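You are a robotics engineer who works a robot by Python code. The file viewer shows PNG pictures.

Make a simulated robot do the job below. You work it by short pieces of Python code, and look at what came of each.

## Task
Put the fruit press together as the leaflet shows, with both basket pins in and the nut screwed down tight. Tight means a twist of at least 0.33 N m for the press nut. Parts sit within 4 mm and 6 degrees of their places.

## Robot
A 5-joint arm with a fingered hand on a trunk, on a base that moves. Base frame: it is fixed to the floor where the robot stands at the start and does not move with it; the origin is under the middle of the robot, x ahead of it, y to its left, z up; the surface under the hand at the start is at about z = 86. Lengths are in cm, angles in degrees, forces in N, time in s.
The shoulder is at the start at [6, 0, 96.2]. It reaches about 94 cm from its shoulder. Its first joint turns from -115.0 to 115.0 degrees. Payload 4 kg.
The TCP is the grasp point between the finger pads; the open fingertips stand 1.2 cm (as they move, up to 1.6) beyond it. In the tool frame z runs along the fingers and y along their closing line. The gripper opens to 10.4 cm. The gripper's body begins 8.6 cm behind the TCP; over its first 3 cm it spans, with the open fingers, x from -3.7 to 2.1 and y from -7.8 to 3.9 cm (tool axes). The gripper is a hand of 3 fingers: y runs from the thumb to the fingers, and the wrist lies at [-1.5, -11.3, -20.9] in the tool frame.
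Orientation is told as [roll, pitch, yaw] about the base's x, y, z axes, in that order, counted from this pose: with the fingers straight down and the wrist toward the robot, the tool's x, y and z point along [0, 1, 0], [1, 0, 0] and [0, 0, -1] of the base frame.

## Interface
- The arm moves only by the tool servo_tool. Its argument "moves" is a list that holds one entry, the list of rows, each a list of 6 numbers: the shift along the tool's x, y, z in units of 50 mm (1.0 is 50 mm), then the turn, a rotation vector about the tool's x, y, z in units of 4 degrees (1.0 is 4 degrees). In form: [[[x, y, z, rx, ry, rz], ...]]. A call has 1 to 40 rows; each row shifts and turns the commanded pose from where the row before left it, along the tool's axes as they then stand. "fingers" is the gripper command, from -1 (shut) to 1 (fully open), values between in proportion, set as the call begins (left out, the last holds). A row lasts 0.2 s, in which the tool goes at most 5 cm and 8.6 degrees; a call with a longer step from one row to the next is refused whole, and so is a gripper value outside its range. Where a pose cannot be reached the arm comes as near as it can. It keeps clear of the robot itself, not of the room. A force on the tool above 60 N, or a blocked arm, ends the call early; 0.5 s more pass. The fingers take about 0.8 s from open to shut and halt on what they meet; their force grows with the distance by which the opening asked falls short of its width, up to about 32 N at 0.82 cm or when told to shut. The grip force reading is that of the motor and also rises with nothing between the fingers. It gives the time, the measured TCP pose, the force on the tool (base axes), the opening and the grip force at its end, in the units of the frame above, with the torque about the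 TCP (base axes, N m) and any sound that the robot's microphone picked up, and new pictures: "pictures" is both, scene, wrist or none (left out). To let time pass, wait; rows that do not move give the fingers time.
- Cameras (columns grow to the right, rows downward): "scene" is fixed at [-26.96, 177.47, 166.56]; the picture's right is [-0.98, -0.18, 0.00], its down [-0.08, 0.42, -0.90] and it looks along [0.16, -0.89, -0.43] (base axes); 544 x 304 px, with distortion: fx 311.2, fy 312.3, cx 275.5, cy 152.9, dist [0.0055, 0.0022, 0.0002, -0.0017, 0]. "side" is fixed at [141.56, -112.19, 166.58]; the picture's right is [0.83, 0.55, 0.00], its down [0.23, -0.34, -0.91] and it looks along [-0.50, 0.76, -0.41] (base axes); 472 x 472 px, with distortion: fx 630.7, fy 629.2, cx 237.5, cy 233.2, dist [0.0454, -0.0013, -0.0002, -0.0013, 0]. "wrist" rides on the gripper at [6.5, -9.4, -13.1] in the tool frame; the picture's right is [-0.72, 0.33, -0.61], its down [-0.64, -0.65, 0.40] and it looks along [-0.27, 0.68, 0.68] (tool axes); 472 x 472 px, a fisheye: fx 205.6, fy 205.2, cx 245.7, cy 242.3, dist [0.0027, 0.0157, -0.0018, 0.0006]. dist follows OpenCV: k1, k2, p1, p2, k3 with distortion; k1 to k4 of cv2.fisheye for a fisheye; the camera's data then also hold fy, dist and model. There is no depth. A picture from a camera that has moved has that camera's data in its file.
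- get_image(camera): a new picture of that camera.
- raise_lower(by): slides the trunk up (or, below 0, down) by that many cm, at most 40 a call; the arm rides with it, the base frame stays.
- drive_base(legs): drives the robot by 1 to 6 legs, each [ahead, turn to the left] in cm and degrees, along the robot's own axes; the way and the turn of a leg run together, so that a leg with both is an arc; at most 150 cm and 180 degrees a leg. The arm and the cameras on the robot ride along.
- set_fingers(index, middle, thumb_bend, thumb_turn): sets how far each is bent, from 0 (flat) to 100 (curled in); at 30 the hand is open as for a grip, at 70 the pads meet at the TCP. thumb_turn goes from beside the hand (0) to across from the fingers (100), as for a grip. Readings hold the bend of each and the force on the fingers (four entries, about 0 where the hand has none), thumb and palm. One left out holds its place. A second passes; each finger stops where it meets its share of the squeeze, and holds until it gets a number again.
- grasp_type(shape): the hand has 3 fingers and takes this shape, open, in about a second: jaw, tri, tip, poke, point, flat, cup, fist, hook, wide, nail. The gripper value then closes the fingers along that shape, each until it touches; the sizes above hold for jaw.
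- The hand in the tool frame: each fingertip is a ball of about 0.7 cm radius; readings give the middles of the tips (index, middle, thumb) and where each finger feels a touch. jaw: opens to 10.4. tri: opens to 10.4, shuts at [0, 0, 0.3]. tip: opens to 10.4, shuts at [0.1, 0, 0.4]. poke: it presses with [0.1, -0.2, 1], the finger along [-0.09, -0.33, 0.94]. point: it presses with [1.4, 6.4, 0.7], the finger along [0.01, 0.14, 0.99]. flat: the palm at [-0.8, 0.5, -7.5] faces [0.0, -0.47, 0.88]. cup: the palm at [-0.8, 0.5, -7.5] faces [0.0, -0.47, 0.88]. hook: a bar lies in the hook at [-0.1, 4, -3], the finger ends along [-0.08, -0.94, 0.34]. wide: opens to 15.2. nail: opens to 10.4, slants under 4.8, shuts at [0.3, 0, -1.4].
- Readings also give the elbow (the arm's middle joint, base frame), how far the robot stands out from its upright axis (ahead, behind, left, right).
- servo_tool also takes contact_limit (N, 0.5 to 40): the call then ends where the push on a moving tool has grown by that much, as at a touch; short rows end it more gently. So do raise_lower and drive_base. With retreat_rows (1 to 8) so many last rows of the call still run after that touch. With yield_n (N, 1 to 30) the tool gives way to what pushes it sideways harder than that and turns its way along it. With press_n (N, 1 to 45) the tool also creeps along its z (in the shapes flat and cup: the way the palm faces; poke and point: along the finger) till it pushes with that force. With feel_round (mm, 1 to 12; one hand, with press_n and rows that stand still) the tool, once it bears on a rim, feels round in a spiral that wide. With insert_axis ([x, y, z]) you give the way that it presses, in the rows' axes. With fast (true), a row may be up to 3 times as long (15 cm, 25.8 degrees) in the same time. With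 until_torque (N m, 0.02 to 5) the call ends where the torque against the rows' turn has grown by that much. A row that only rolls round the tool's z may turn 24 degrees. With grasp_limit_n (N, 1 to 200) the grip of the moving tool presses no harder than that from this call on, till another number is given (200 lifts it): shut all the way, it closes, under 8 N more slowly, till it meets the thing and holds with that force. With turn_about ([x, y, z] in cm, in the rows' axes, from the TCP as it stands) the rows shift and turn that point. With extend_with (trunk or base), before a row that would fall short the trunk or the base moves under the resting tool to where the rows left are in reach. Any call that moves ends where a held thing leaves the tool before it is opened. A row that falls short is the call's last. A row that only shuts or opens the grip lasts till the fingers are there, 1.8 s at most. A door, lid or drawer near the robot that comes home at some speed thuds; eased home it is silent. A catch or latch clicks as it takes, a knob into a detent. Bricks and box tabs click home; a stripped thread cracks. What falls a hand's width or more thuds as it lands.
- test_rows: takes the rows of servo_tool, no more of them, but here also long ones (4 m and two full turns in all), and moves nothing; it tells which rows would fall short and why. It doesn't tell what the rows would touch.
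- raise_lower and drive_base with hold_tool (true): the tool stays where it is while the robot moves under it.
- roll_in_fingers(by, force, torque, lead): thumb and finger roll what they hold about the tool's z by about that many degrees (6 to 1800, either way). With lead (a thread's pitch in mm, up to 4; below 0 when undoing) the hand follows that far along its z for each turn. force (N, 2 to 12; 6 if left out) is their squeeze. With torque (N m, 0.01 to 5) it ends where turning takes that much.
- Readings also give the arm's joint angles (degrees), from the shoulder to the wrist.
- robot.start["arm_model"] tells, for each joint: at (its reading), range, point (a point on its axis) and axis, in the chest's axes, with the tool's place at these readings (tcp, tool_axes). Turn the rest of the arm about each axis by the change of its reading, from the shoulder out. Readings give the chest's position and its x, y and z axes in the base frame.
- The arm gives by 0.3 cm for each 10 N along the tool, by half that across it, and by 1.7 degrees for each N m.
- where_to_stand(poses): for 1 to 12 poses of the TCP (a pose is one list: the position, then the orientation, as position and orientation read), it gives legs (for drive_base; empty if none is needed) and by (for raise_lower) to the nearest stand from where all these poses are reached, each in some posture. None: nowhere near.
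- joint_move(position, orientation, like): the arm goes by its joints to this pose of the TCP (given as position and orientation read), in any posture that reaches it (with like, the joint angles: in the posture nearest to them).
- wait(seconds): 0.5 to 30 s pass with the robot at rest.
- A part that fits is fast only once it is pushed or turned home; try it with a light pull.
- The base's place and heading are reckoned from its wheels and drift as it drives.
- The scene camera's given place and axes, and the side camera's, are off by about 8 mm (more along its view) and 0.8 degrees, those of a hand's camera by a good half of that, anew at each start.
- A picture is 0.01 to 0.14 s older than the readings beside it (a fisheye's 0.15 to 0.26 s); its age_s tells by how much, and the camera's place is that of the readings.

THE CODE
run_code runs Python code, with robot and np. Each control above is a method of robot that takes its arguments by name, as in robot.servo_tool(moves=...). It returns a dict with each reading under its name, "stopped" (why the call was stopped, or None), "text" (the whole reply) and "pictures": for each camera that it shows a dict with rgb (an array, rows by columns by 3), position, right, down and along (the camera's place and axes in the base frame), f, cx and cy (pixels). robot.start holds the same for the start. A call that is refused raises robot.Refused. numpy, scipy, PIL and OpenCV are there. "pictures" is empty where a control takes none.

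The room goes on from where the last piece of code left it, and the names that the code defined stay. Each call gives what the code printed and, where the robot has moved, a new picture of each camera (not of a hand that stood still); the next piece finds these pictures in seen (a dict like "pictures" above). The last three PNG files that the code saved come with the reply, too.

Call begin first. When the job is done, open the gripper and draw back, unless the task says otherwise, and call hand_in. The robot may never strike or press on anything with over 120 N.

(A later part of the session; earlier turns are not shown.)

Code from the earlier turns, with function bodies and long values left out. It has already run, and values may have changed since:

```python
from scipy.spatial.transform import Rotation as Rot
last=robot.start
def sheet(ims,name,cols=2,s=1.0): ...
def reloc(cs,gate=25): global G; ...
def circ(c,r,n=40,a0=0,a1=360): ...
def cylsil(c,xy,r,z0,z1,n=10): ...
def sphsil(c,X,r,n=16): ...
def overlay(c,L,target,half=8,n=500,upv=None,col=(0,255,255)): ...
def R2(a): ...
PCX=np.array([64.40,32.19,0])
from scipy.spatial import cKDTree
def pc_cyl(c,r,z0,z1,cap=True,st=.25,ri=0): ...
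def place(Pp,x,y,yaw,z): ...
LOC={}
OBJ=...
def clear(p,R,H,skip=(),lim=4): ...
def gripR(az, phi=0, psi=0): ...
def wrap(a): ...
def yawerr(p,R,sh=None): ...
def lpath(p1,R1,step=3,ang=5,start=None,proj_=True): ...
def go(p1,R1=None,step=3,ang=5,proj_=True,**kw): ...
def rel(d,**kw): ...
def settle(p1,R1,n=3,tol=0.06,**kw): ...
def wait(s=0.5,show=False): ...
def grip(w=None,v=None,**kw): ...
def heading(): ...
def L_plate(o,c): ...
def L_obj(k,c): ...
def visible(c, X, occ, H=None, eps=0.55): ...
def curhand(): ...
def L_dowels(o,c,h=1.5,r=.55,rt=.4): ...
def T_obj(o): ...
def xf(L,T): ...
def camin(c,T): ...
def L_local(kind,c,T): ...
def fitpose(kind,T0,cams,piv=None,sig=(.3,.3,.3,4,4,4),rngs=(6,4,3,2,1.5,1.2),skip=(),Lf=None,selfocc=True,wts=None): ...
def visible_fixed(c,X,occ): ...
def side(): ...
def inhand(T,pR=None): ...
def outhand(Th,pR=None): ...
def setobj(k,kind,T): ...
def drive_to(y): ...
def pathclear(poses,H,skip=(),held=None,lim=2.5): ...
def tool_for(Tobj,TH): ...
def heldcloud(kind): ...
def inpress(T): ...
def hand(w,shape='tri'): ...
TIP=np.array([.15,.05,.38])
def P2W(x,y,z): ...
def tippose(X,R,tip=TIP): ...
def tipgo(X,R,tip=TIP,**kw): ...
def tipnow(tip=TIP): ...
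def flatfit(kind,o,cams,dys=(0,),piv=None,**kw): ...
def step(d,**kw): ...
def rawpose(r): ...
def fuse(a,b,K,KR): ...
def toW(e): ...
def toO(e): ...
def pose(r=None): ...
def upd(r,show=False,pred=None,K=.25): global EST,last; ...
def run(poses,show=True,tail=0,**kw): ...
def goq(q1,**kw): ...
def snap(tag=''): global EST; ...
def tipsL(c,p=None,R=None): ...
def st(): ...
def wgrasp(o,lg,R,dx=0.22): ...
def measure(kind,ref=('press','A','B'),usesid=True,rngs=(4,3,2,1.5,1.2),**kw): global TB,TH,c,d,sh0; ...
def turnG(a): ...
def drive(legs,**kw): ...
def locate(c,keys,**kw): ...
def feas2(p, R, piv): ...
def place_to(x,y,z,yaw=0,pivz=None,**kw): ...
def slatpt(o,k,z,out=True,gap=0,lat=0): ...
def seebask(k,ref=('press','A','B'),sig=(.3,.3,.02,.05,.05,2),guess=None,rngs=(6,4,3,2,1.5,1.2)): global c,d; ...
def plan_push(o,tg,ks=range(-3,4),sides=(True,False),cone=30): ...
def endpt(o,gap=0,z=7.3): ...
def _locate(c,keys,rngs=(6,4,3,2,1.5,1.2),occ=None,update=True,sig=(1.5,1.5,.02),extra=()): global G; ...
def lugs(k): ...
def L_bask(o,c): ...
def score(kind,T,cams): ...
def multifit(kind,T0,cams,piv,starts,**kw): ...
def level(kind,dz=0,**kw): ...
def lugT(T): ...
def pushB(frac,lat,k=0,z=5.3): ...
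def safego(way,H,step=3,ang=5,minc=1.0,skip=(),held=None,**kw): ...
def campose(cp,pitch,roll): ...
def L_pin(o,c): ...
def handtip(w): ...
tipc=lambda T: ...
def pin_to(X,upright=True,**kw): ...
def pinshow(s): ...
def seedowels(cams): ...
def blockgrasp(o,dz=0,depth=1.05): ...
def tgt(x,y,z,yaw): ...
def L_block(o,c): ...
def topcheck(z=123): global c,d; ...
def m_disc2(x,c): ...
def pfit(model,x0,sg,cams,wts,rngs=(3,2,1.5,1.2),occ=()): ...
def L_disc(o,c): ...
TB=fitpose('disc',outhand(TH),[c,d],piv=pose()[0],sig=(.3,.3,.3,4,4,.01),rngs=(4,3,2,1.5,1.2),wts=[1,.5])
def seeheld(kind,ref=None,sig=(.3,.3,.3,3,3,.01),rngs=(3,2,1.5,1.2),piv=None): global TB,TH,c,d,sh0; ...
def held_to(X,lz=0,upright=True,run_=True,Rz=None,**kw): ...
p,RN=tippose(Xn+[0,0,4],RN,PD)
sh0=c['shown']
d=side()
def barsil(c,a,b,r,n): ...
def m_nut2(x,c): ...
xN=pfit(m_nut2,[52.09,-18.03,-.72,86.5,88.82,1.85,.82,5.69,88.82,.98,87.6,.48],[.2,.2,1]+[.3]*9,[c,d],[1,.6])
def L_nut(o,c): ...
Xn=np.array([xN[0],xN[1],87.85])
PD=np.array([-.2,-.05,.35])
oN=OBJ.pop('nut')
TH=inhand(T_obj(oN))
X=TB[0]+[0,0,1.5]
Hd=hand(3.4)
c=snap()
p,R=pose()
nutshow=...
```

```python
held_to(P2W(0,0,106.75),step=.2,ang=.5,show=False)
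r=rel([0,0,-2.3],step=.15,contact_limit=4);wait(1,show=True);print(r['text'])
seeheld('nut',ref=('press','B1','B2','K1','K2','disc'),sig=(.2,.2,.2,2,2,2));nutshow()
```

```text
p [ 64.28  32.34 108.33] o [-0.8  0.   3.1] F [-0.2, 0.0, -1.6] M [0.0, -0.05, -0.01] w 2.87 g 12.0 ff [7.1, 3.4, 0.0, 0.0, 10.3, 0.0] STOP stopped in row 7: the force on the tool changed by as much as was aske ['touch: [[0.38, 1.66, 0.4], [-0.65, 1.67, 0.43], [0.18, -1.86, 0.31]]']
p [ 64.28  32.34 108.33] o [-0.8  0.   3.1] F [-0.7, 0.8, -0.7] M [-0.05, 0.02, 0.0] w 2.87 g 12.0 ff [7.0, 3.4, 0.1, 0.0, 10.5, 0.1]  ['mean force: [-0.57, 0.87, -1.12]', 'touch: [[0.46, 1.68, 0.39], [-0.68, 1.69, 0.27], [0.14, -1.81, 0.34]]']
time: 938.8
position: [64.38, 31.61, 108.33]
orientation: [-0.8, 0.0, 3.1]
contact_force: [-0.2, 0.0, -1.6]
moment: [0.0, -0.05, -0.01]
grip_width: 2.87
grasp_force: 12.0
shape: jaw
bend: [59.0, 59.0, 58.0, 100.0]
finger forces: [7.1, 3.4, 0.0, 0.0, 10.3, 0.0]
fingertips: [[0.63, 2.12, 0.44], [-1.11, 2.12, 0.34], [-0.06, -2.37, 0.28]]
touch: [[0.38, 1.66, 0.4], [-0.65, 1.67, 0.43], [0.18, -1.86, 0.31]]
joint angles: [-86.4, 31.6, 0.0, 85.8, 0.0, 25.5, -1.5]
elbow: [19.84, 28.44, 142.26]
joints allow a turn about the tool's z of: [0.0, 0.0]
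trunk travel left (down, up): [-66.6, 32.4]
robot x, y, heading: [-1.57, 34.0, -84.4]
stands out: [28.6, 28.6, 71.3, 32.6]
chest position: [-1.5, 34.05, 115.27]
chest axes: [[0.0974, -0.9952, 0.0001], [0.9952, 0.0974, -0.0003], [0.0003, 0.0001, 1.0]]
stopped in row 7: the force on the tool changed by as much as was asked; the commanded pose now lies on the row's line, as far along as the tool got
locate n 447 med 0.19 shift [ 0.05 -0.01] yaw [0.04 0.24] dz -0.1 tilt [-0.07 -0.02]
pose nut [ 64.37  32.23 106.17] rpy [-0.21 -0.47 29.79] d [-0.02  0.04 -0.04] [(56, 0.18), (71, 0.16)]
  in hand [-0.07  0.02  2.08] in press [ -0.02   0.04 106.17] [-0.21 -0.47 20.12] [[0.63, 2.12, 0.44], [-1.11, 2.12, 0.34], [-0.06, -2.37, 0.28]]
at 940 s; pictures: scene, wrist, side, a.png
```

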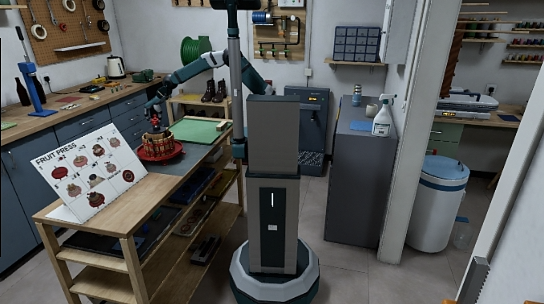

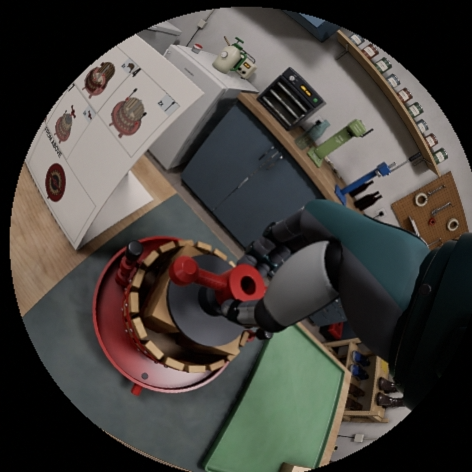

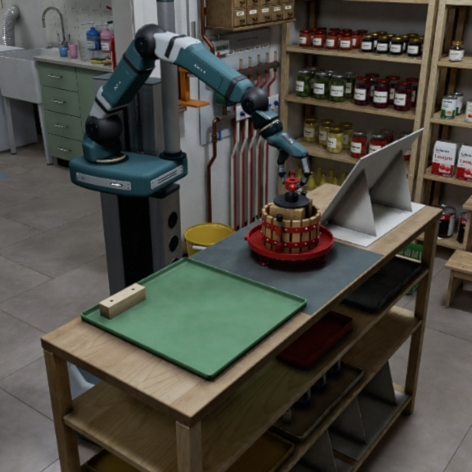

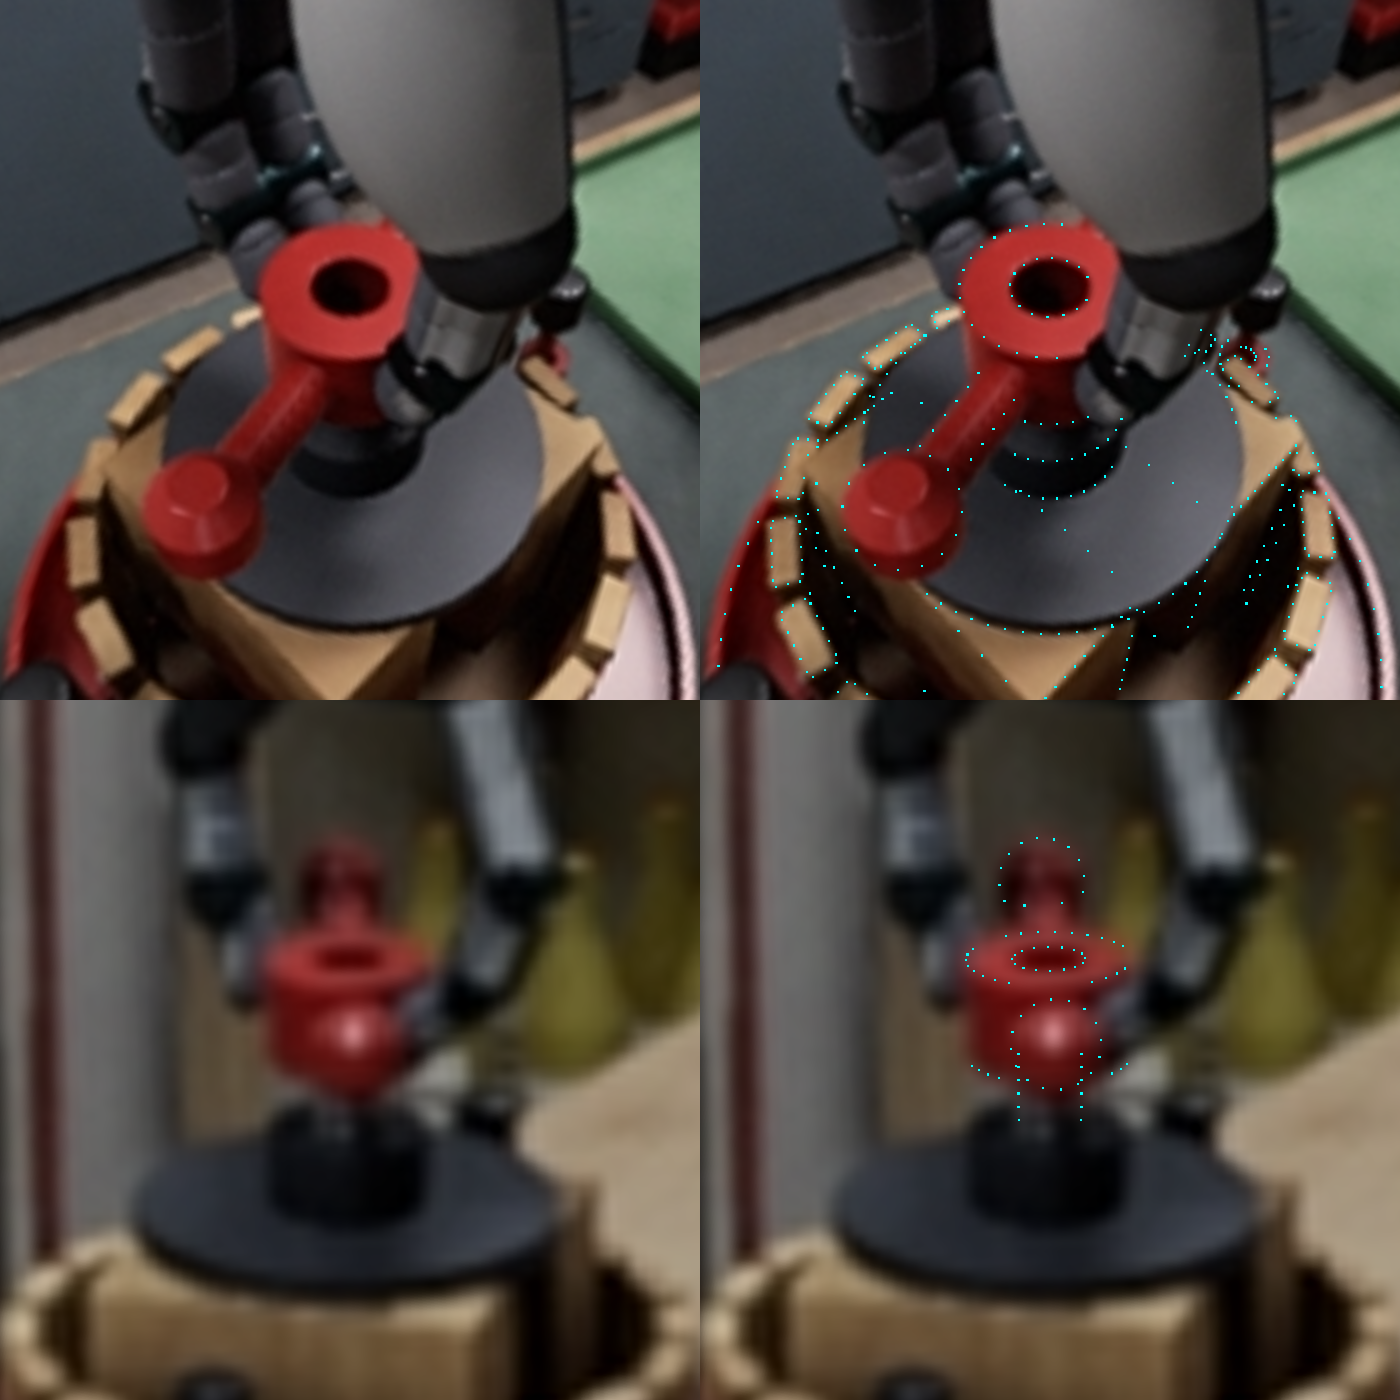

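```python
z0=pose()[0].copy()
r=upd(robot.servo_tool(moves=[[[0]*6]*5],press_n=6,feel_round=1.5));st();print(r['text'].split('\n')[-2:]);print(pose()[0]-z0)
wait(1,show=True)
seeheld('nut',ref=('press','B1','B2','K1','K2','disc'),sig=(.2,.2,.2,2,2,2));nutshow()
```

```text
p [ 64.35  32.35 108.19] o [-0.8 -0.   3.3] F [0.2, -3.7, 1.7] M [-0.03, 0.0, -0.02] w 2.95 g 11.7 ff [7.8, 3.9, 0.0, 0.0, 10.8, 0.0]  ['mean force: [-0.23, -0.81, 1.68]', 'touch: [[0.63, 1.66, 0.38], [-0.78, 1.72, 0.39], [0.1, -1.79, 0.34]]', 'the tool went since the first touch: [-0.04, -0.03, -0.04]']
['chest position: [-1.49, 33.98, 115.27]', 'chest axes: [[0.0972, -0.9953, -0.0005], [0.9953, 0.0973, -0.0003], [0.0003, -0.0005, 1.0]]']
[ 0.    0.02 -0.06]
p [ 64.35  32.35 108.19] o [-0.8 -0.   3.3] F [0.7, -4.2, 1.0] M [0.03, 0.04, -0.02] w 2.95 g 12.0 ff [7.9, 3.9, 0.0, 0.1, 10.7, 0.1]  ['mean force: [0.44, -3.93, 1.07]', 'touch: [[0.56, 1.74, 0.34], [-0.8, 1.65, 0.36], [0.11, -1.86, 0.29]]']
locate n 445 med 0.19 shift [-0.04 -0.01] yaw [0.02 0.13] dz -0.06 tilt [-0.04  0.01]
pose nut [ 64.36  32.26 106.17] rpy [ 0.21 -0.62 30.9 ] d [0.03 0.02 0.1 ] [(52, 0.14), (74, 0.18)]
  in hand [-0.04  0.05  1.98] in press [ -0.03   0.07 106.17] [ 0.21 -0.62 21.23] [[0.63, 2.12, 0.44], [-1.11, 2.12, 0.34], [0.03, -2.28, 0.3]]
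at 959 s; pictures: scene, wrist, side, a.png
```

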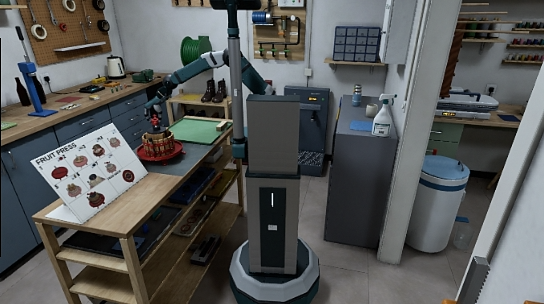

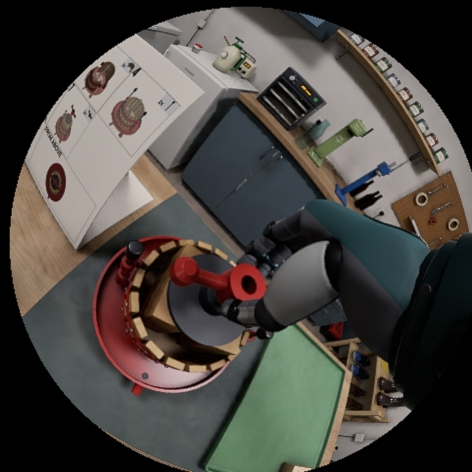

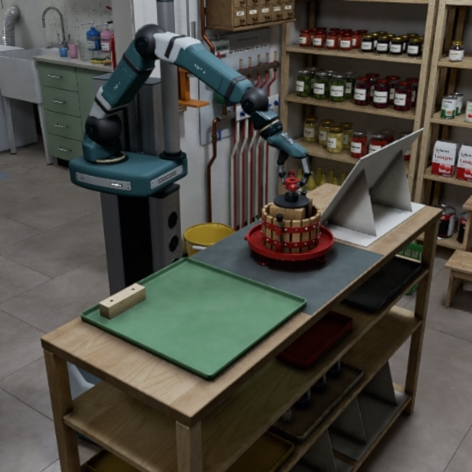

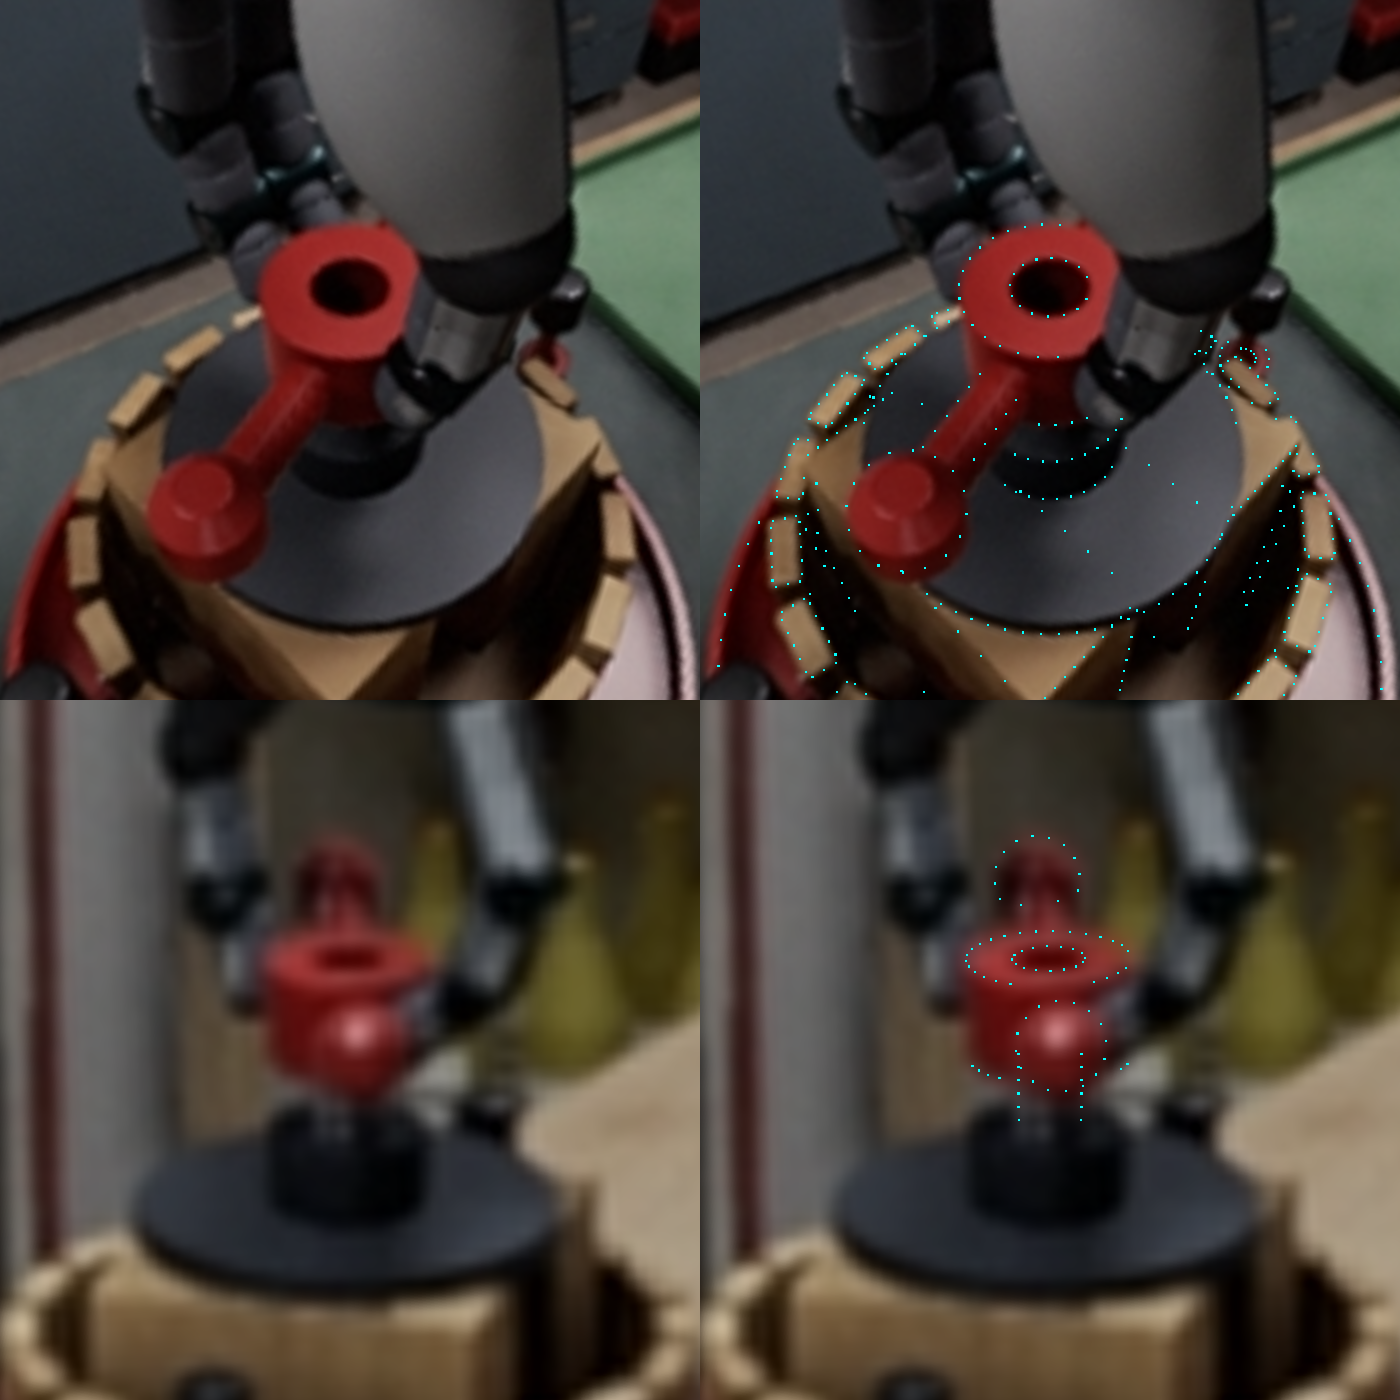

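```python
def meanF(s=.6):
    wait(s);return np.array(last['mean force'] if 'mean force' in last else [float(v) for v in [l for l in last['text'].split('\n') if l.startswith('mean force')][0].split('[')[1].rstrip(']').split(',')])
print([k for k in last.keys()])
for dv in ([0,-.08,0],[0,-.08,0],[0,-.08,0],[0,.1,0],[.1,0,0],[-.2,0,0],[.1,0,0]):
    step(dv);F=meanF();print(dv,F,last['position'])
```

```text
['stopped', 'text', 'time', 'position', 'orientation', 'contact_force', 'mean force', 'moment', 'grip_width', 'grasp_force', 'shape', 'bend', 'finger forces', 'fingertips', 'touch', 'joint angles', 'elbow', 'trunk travel left (down, up)', 'robot x, y, heading', 'stands out', 'chest position', 'chest axes', 'pictures']
[0, -0.08, 0] [ 0.12 -3.47  1.32] [64.42, 31.68, 108.06]
[0, -0.08, 0] [-0.34 -1.05  0.8 ] [64.43, 31.66, 108.05]
[0, -0.08, 0] [-0.71  0.06  0.75] [64.43, 31.65, 108.05]
[0, 0.1, 0] [-0.83  0.42  0.2 ] [64.43, 31.65, 108.05]
[0.1, 0, 0] [-1.91 -1.58  0.49] [64.46, 31.67, 108.05]
[-0.2, 0, 0] [ 1.51 -1.98  0.35] [64.41, 31.67, 108.05]
[0.1, 0, 0] [ 0.43 -2.56  0.86] [64.42, 31.68, 108.05]
at 966 s; pictures: scene, wrist, side
```

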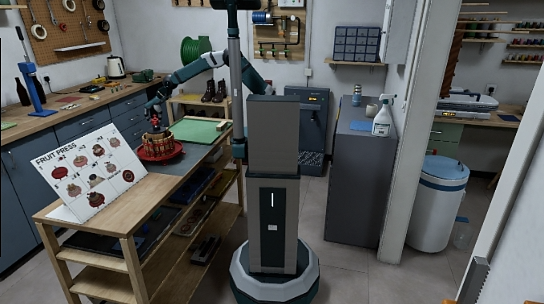

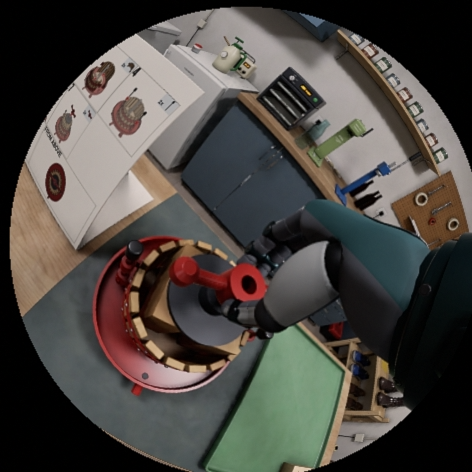

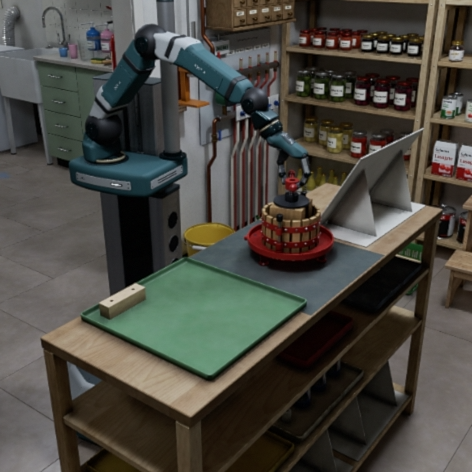

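```python
step([0,-.1,0]);print(meanF());step([0,0,.03]);print(meanF())
OBJ['nut']=('nut',*PCX[:2],30.9,106.17)
grip(3.9)
def seenut(guess=None,sig=(.1,.1,.2,2,2,4),rngs=(3,2,1.5,1.2),ref=('press','B1','B2','K1','K2','disc')):
    global c,d,TB,sh0
    wait();c=snap();locate(c,list(ref),rngs=(3,2,1.5,1.2));sh0=c['shown'];d=side()
    o=guess or OBJ['nut'];TB=fitpose('nut',T_obj(o),[c,d],sig=sig,rngs=rngs,skip=['nut'],wts=[1,.5]);a=Rot.from_matrix(TB[1]).as_euler('xyz',degrees=True)[2]
    a=o[3]+wrap(a-o[3]);OBJ['nut']=('nut',*PCX[:2],float(a),float(TB[0][2]));print('   nut',*inpress(TB),'yaw',round(a,1))
seenut();nutshow()
```

```text
[-0.5  -0.45  0.86]
[-0.97  0.05 -1.51]
p [ 64.33  32.35 108.1 ] o [-0.8 -0.   3.3] F [-1.1, 0.9, -1.1] M [-0.02, -0.01, 0.03] w 3.8 g 0.0 ff [0.0, 0.0, 0.0, 0.1, 0.1, 0.0]  ['mean force: [-0.24, 0.23, -0.23]']
   tips [[0.61, 2.62, 0.45], [-1.06, 2.51, 0.34], [0.08, -2.73, 0.26]]
locate n 439 med 0.2 shift [ 0.01 -0.02] yaw [0.02 0.14] dz -0.02 tilt [-0.08 -0.  ]
pose nut [ 64.39  32.22 106.15] rpy [-0.42 -0.4  30.88] d [-0.01  0.03 -0.02] [(60, 0.17), (73, 0.24)]
   nut [ -0.     0.03 106.15] [-0.42 -0.4  21.21] yaw 30.9
at 970 s; pictures: scene, wrist, side, a.png
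```

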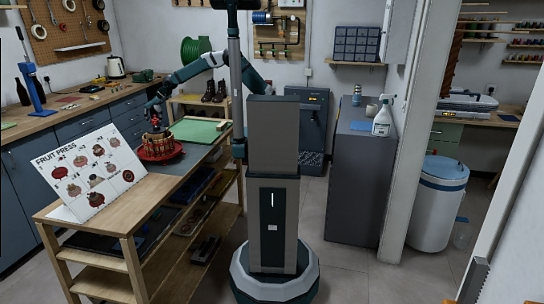

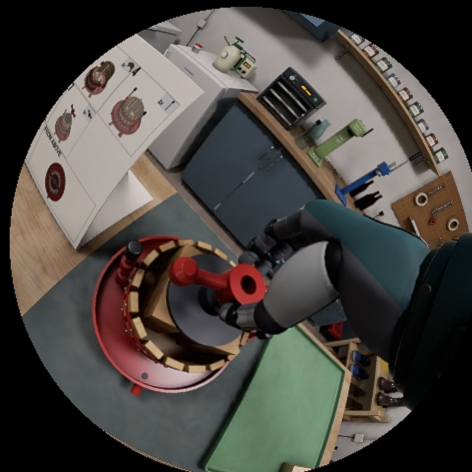

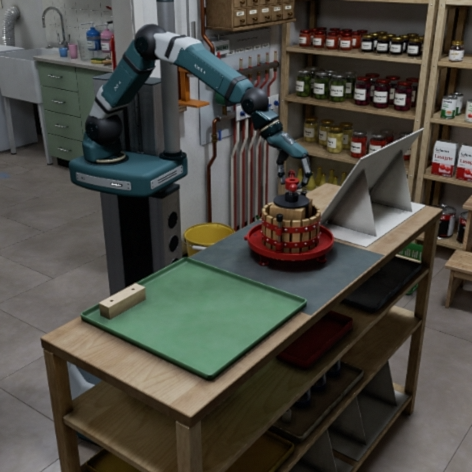

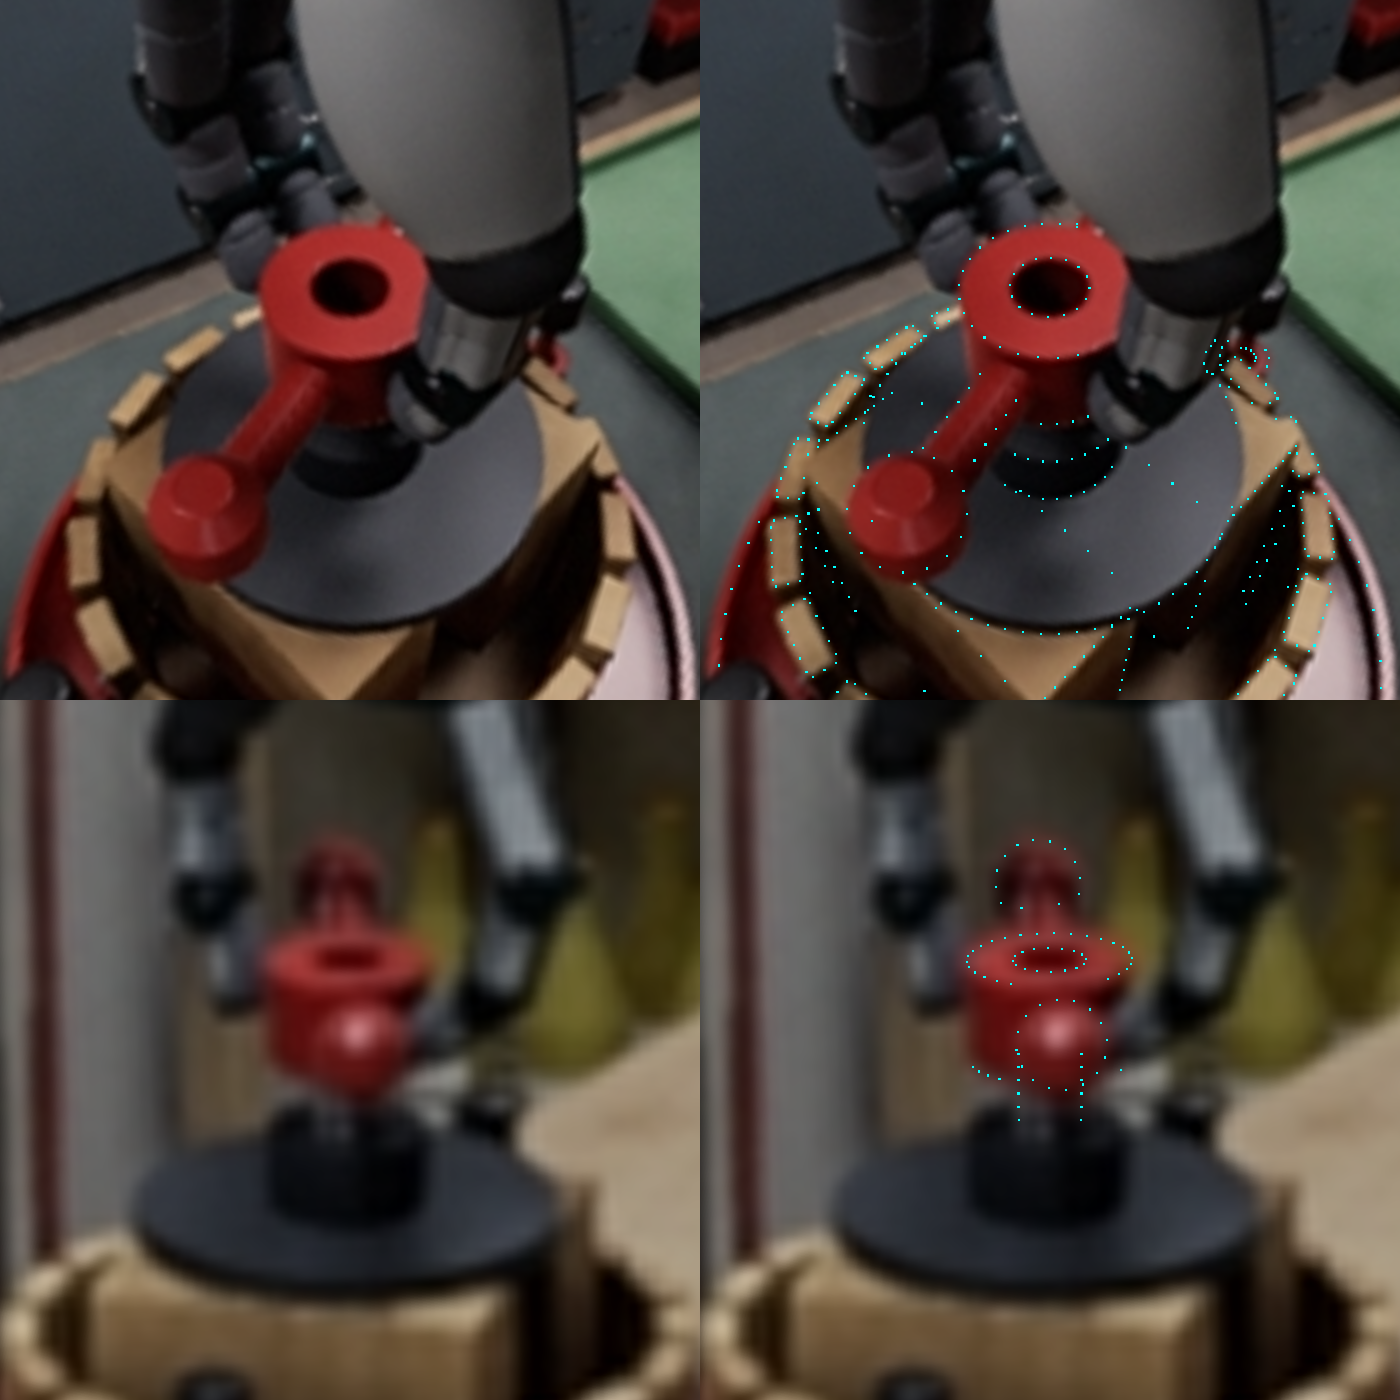

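```python
grip(5.4);rel([0,0,5],step=.8,contact_limit=4,show=False)
upd(robot.grasp_type(shape='poke'));print(last['fingertips'],TIP)
Hp=hand(0,'poke')
# a fuller cloud of the nut
pts=[pc_cyl((0,0),1.88,.18,2.52) if False else np.zeros((0,3))]
for z in np.arange(.2,2.6,.25): pts.append(circ((0,0,z),1.88,40)[0])
for r_ in(.9,1.4): pts.append(circ((0,0,2.52),r_,24)[0])
for s in(1,-1):
    for l in np.arange(1.9,5,.2):
        for a in np.arange(0,360,30): pts.append([[.44*np.cos(np.radians(a)),s*l,1.56+.93*l/5.68+.44*np.sin(np.radians(a))]])
    for z,r_ in((3.5,.1),(3.5,.5),(3.2,.75),(2.9,1),(2.5,1),(2.1,1),(1.8,.75),(1.5,.5)): pts.append(circ((0,s*5.68,z),r_,20)[0])
LOC['nut']=np.vstack(pts)
def crankpose(az,z0,psi,rho=3.4,dz=0):
    X=PCX+np.array([rho*np.cos(np.radians(az)),rho*np.sin(np.radians(az)),0]);X[2]=z0+1.56+.93*rho/5.68+dz
    return tippose(X,gripR(3,0,psi),TIPC)
TIPC=np.array([.15,.05,.38])
Hrest=Hp[Hp[:,2]<-.9]
for psi in(0,-8,-15):
  o=[]
  for th in range(0,360,30):
    p,R=crankpose(th+90+19.6,104.5,psi);X=p+Hrest[:,:3]@R.T
    dd=cKDTree(place(LOC['nut'],*PCX[:2],th,104.5)).query(X)[0]-Hrest[:,3];o.append(round(dd.min(),2))
  print(psi,o)
seenut()
sheet([overlay(c,tipsL(c),pose()[0],8,700),overlay(d,tipsL(d),pose()[0],10,700)],'a.png')
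```

```text
p [ 64.36  32.28 108.13] o [-0.9 -0.   3.4] F [0.5, -0.7, -0.1] M [0.03, 0.0, 0.03] w 5.32 g 0.1 ff [0.0, 0.0, 0.0, 0.0, 0.0, 0.1]  ['mean force: [-0.07, 0.04, 0.07]']
   tips [[0.58, 3.34, 0.45], [-1.11, 3.4, 0.44], [-0.03, -3.52, 0.32]]
[[0.23, 0.46, 0.42], [-1.02, -0.31, -4.42], [1.32, 0.13, -3.67]] [0.15 0.05 0.38]
0 [np.float64(0.35), np.float64(0.41), np.float64(0.54), np.float64(0.6), np.float64(0.7), np.float64(0.96), np.float64(1.31), np.float64(1.3), np.float64(1.0), np.float64(0.62), np.float64(0.39), np.float64(0.36)]
-8 [np.float64(0.51), np.float64(0.55), np.float64(0.63), np.float64(0.7), np.float64(0.69), np.float64(1.03), np.float64(1.25), np.float64(1.24), np.float64(1.09), np.float64(0.82), np.float64(0.64), np.float64(0.55)]
-15 [np.float64(0.63), np.float64(0.64), np.float64(0.7), np.float64(0.41), np.float64(0.38), np.float64(1.06), np.float64(1.15), np.float64(1.17), np.float64(1.1), np.float64(0.97), np.float64(0.82), np.float64(0.69)]
locate n 458 med 0.19 shift [-0.05  0.02] yaw [0.02 0.13] dz -0.07 tilt [-0.11 -0.01]
pose nut [ 64.37  32.24 106.17] rpy [-0.26 -0.31 30.71] d [-0.03  0.05  0.02] [(83, 0.16), (87, 0.23)]
   nut [ -0.02   0.05 106.17] [-0.26 -0.31 21.04] yaw 30.7
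at 976 s; pictures: scene, wrist, side, a.png
```

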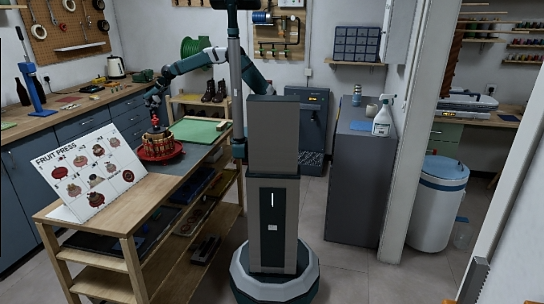

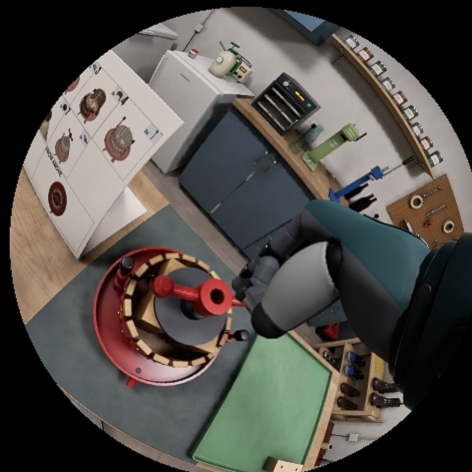

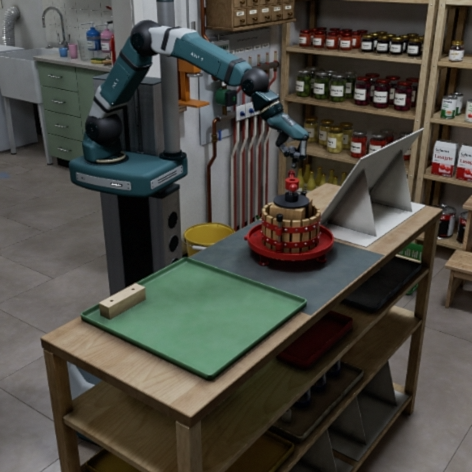

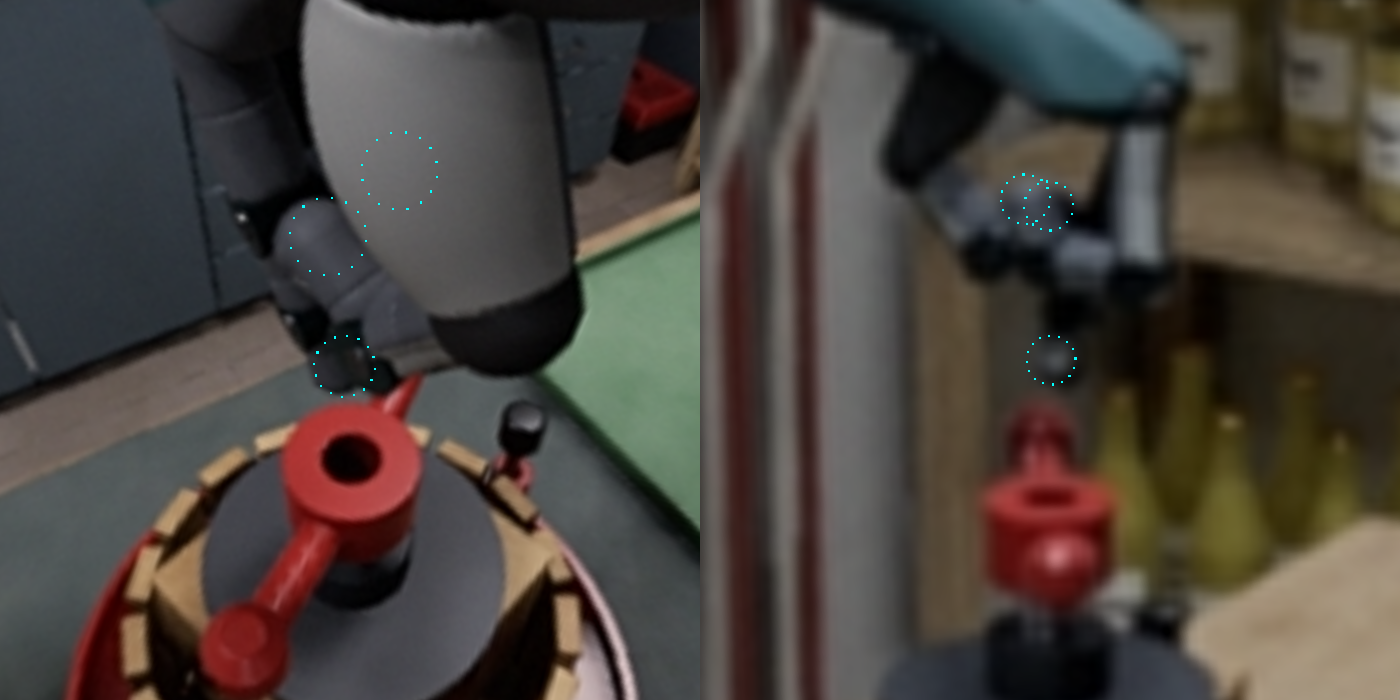

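```python
wait(1);print(last['fingertips']);TIPC=np.array(last['fingertips'][0])*.6+.4*np.array([.15,.1,.4]);print(TIPC)
PSI=-10
def crank(a0,a1,z0,pitch=.3,stepd=4,rho=3.4,**kw):
    n=int(abs(a1-a0)/stepd)+1
    ps=[crankpose(a,z0+pitch*(a-a0)/360,PSI,rho) for a in np.linspace(a0,a1,n+1)[1:]]
    return run(ps,**kw)
def finger_az():
    p,R=pose();X=p+R@np.array(last['fingertips'][0])-PCX;return np.degrees(np.arctan2(X[1],X[0])),np.hypot(X[0],X[1]),X[2]
a0=OBJ['nut'][3]-90+19.6+12;z0=OBJ['nut'][4]
p,R=crankpose(a0,z0,PSI);go(p+[0,0,3],R,step=1,ang=3,show=False);go(p,R,step=.4,contact_limit=2.5)
print(finger_az())
crank(a0,a0-62,z0,stepd=2.5,contact_limit=3);print(finger_az(),meanF())
fa=finger_az()[0]
seenut(guess=('nut',*PCX[:2],fa-19.6+90,z0-.04),rngs=(5,3,2,1.5,1.2));nutshow()
```

```text
[[0.19, -0.05, 0.32], [-0.95, -0.36, -4.67], [0.64, -0.22, -4.04]]
[0.17 0.01 0.35]
p [ 67.32  30.41 108.64] o [  0.1 -10.    0.1] F [1.1, -0.2, 0.2] M [-0.01, 0.04, 0.03] w 0.01 g 0.0 ff [0.0, 0.1, 0.0, 0.1, 0.0, 0.1]  
(np.float64(-28.59468527307649), np.float64(3.327019570036962), np.float64(108.31555626548196))
p [ 64.33  28.63 108.54] o [ -0.1 -10.3  -1.2] F [1.1, 0.0, -0.4] M [0.01, 0.0, -0.03] w 0.01 g 0.0 ff [0.7, 0.1, 0.0, 0.0, 0.0, 0.0]  ['touch: [[0.4, -0.61, 0.36], -, -]']
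(np.float64(-91.31205926603431), np.float64(3.4224415308229448), np.float64(108.20504127358299)) [ 0.5   0.28 -0.31]
locate n 458 med 0.21 shift [0.03 0.03] yaw [0.02 0.15] dz -0.02 tilt [-0.11 -0.  ]
pose nut [ 64.34  32.28 106.13] rpy [ -0.04  -0.68 -19.15] d [-0.06  0.09  0.01] [(97, 0.25), (78, 0.37)]
   nut [ -0.05   0.1  106.13] [ -0.04  -0.68 -28.82] yaw -19.2
at 986 s; pictures: scene, wrist, side, a.png
```

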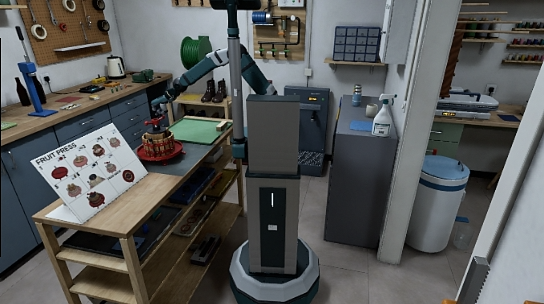

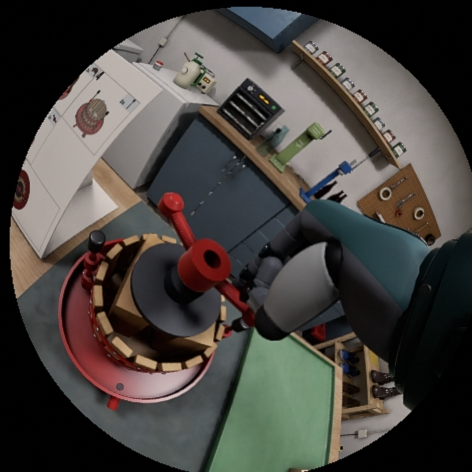

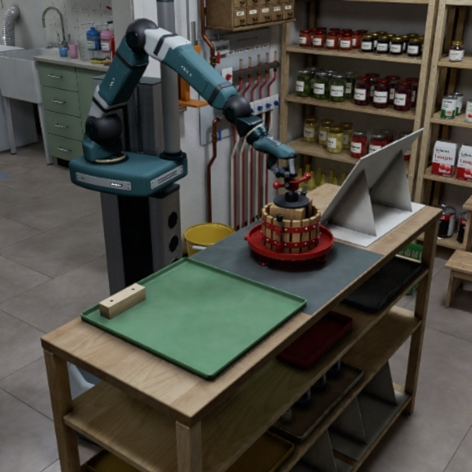

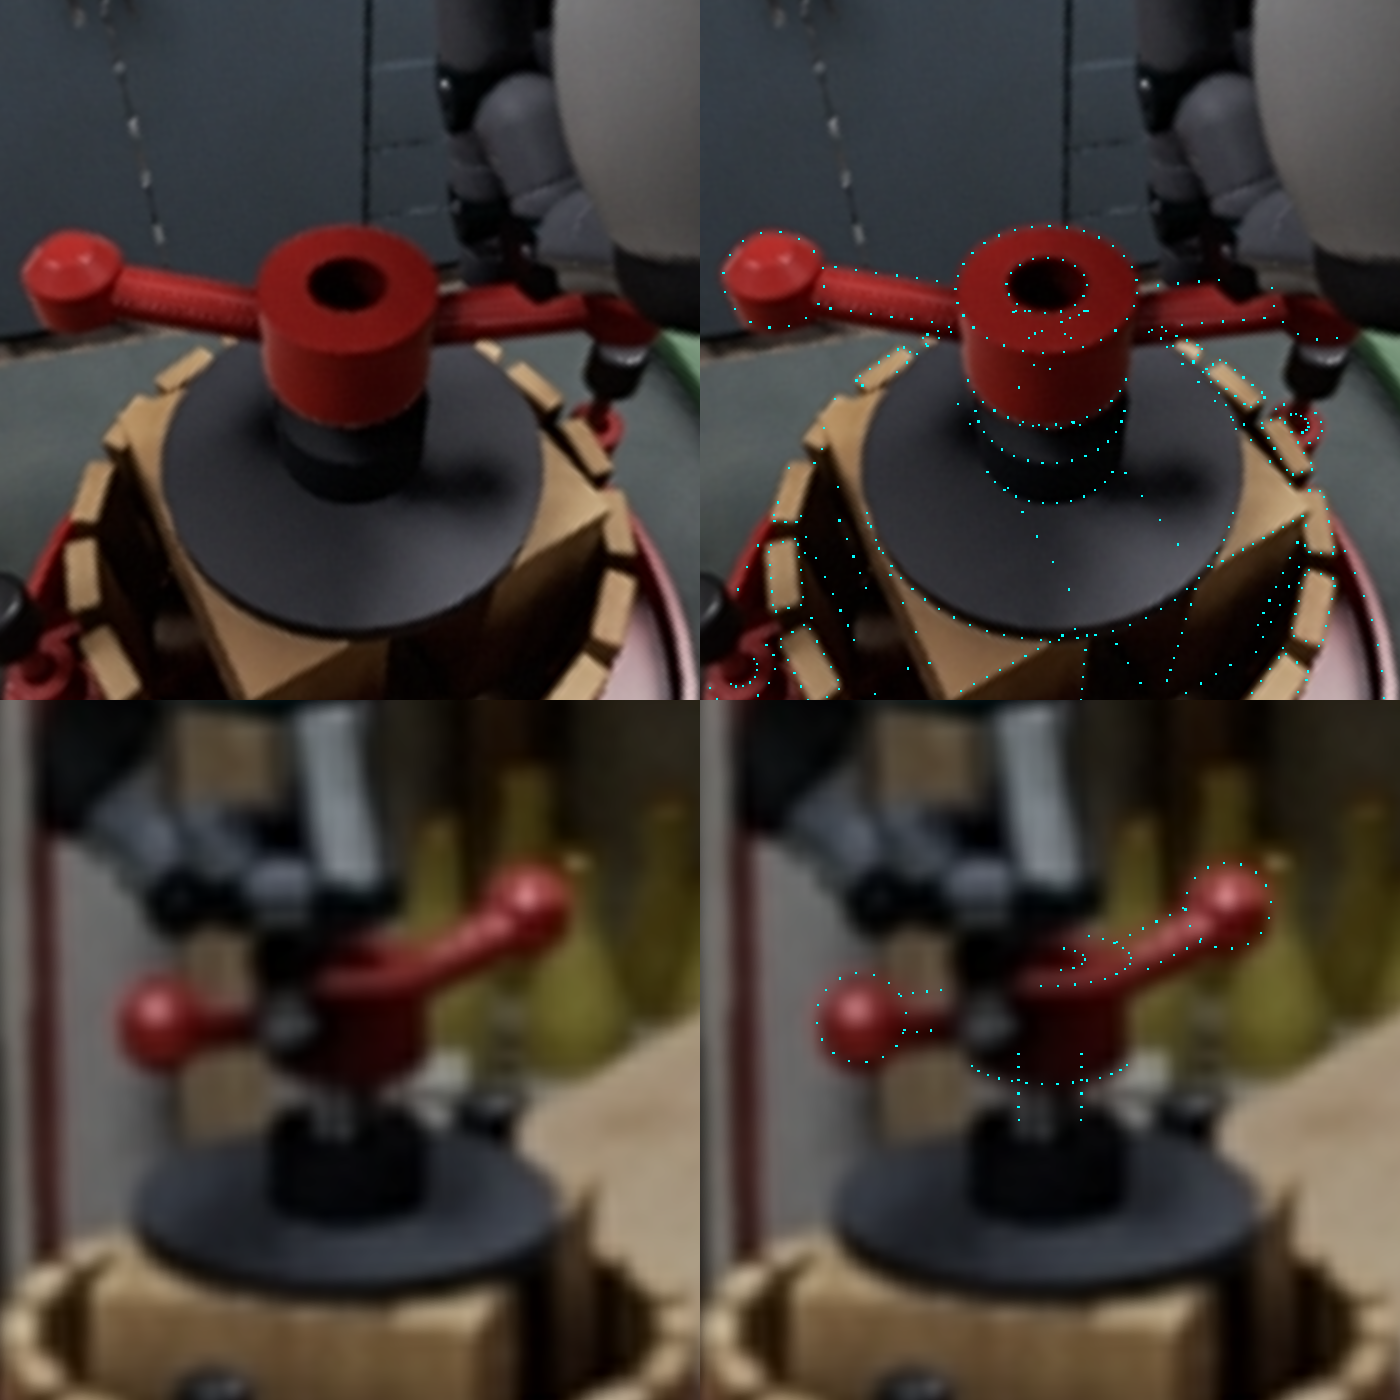

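```python
A=a0-62;HIST=[(30.7,106.17),(OBJ['nut'][3],OBJ['nut'][4])]
def crank_on(da,pitch=.3,lim=3,stepd=4):
    global A
    z0=OBJ['nut'][4];r=crank(A,A-da,z0,pitch,stepd=stepd,contact_limit=lim)
    fa=finger_az();F=meanF();Anew=A-da+wrap(fa[0]-(A-da)) if not r['stopped'] else A-((A-fa[0]+10)%360-10)
    print('finger',np.round(fa,2),'F',F,'ff',last['finger forces'][0],'A',round(Anew,1))
    seenut(guess=('nut',*PCX[:2],Anew-18.5+90,z0+pitch*(Anew-A)/360),rngs=(5,3,2,1.5,1.2));A=A-da if not r['stopped'] else Anew;HIST.append(OBJ['nut'][3:5]);return r
for i in range(3):
    r=crank_on(120)
    if r['stopped'] or abs(inpress(TB)[1][:2]).max()>2.5: break
print(np.round(HIST,2));nutshow()
```

```text
p [ 61.44  33.7  108.5 ] o [  0.5 -10.    2.8] F [-0.9, -0.3, 1.4] M [0.04, -0.03, -0.03] w 0.01 g 0.0 ff [2.1, 0.1, 0.0, 0.0, 0.0, 0.0]  ['touch: [[0.54, 0.65, 0.65], -, -]']
finger [150.     3.44 108.17] F [-0.84 -0.87  0.87] ff 2.4 A -210.0
locate n 493 med 0.23 shift [-0.04 -0.  ] yaw [0.02 0.11] dz -0.14 tilt [-0.1   0.04]
pose nut [ 64.39  32.18 106.02] rpy [  -1.28    0.27 -139.95] d [-0.01 -0.01 -0.02] [(12, 0.32), (75, 0.19)]
   nut [ -0.01  -0.01 106.02] [  -1.28    0.27 -149.62] yaw -139.9
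p [ 67.27  33.74 108.42] o [ -0.  -10.    3.1] F [-1.3, 0.8, -0.4] M [0.0, 0.01, -0.04] w 0.01 g 0.0 ff [1.6, 0.1, 0.0, 0.0, 0.0, 0.1]  ['touch: [[-0.33, 0.16, 0.42], -, -]']
finger [ 31.63   3.42 108.14] F [-0.5   1.17  0.  ] ff 1.1 A -328.4
locate n 463 med 0.23 shift [ 0.06 -0.01] yaw [0.03 0.19] dz -0.09 tilt [-0.04 -0.01]
pose nut [ 64.31  32.23 105.82] rpy [  0.54   0.07 103.02] d [-0.09  0.04 -0.09] [(68, 0.27), (111, 0.32)]
   nut [ -0.08   0.05 105.82] [ 0.54  0.07 93.35] yaw -257.0
p [ 64.34  28.6  108.38] o [  0.1 -10.1  -1.3] F [1.2, -0.3, 0.6] M [0.03, 0.0, -0.03] w 0.01 g 0.0 ff [1.7, 0.1, 0.0, 0.0, 0.0, 0.0]  ['touch: [[0.29, -0.36, 0.43], -, -]']
finger [-86.75   3.35 108.06] F [ 1.24 -0.61 -0.25] ff 1.2 A -446.8
locate n 463 med 0.22 shift [0.07 0.03] yaw [0.02 0.1 ] dz -0.06 tilt [-0.1  -0.08]
pose nut [ 64.31  32.28 105.74] rpy [ -0.26  -0.24 -17.82] d [-0.09  0.09  0.02] [(96, 0.27), (85, 0.33)]
   nut [ -0.07   0.1  105.74] [ -0.26  -0.24 -27.49] yaw -377.8
[[  30.7   106.17]
 [ -19.15  106.13]
 [-139.95  106.02]
 [-256.98  105.82]
 [-377.82  105.74]]
at 1011 s; pictures: scene, wrist, side, a.png
```

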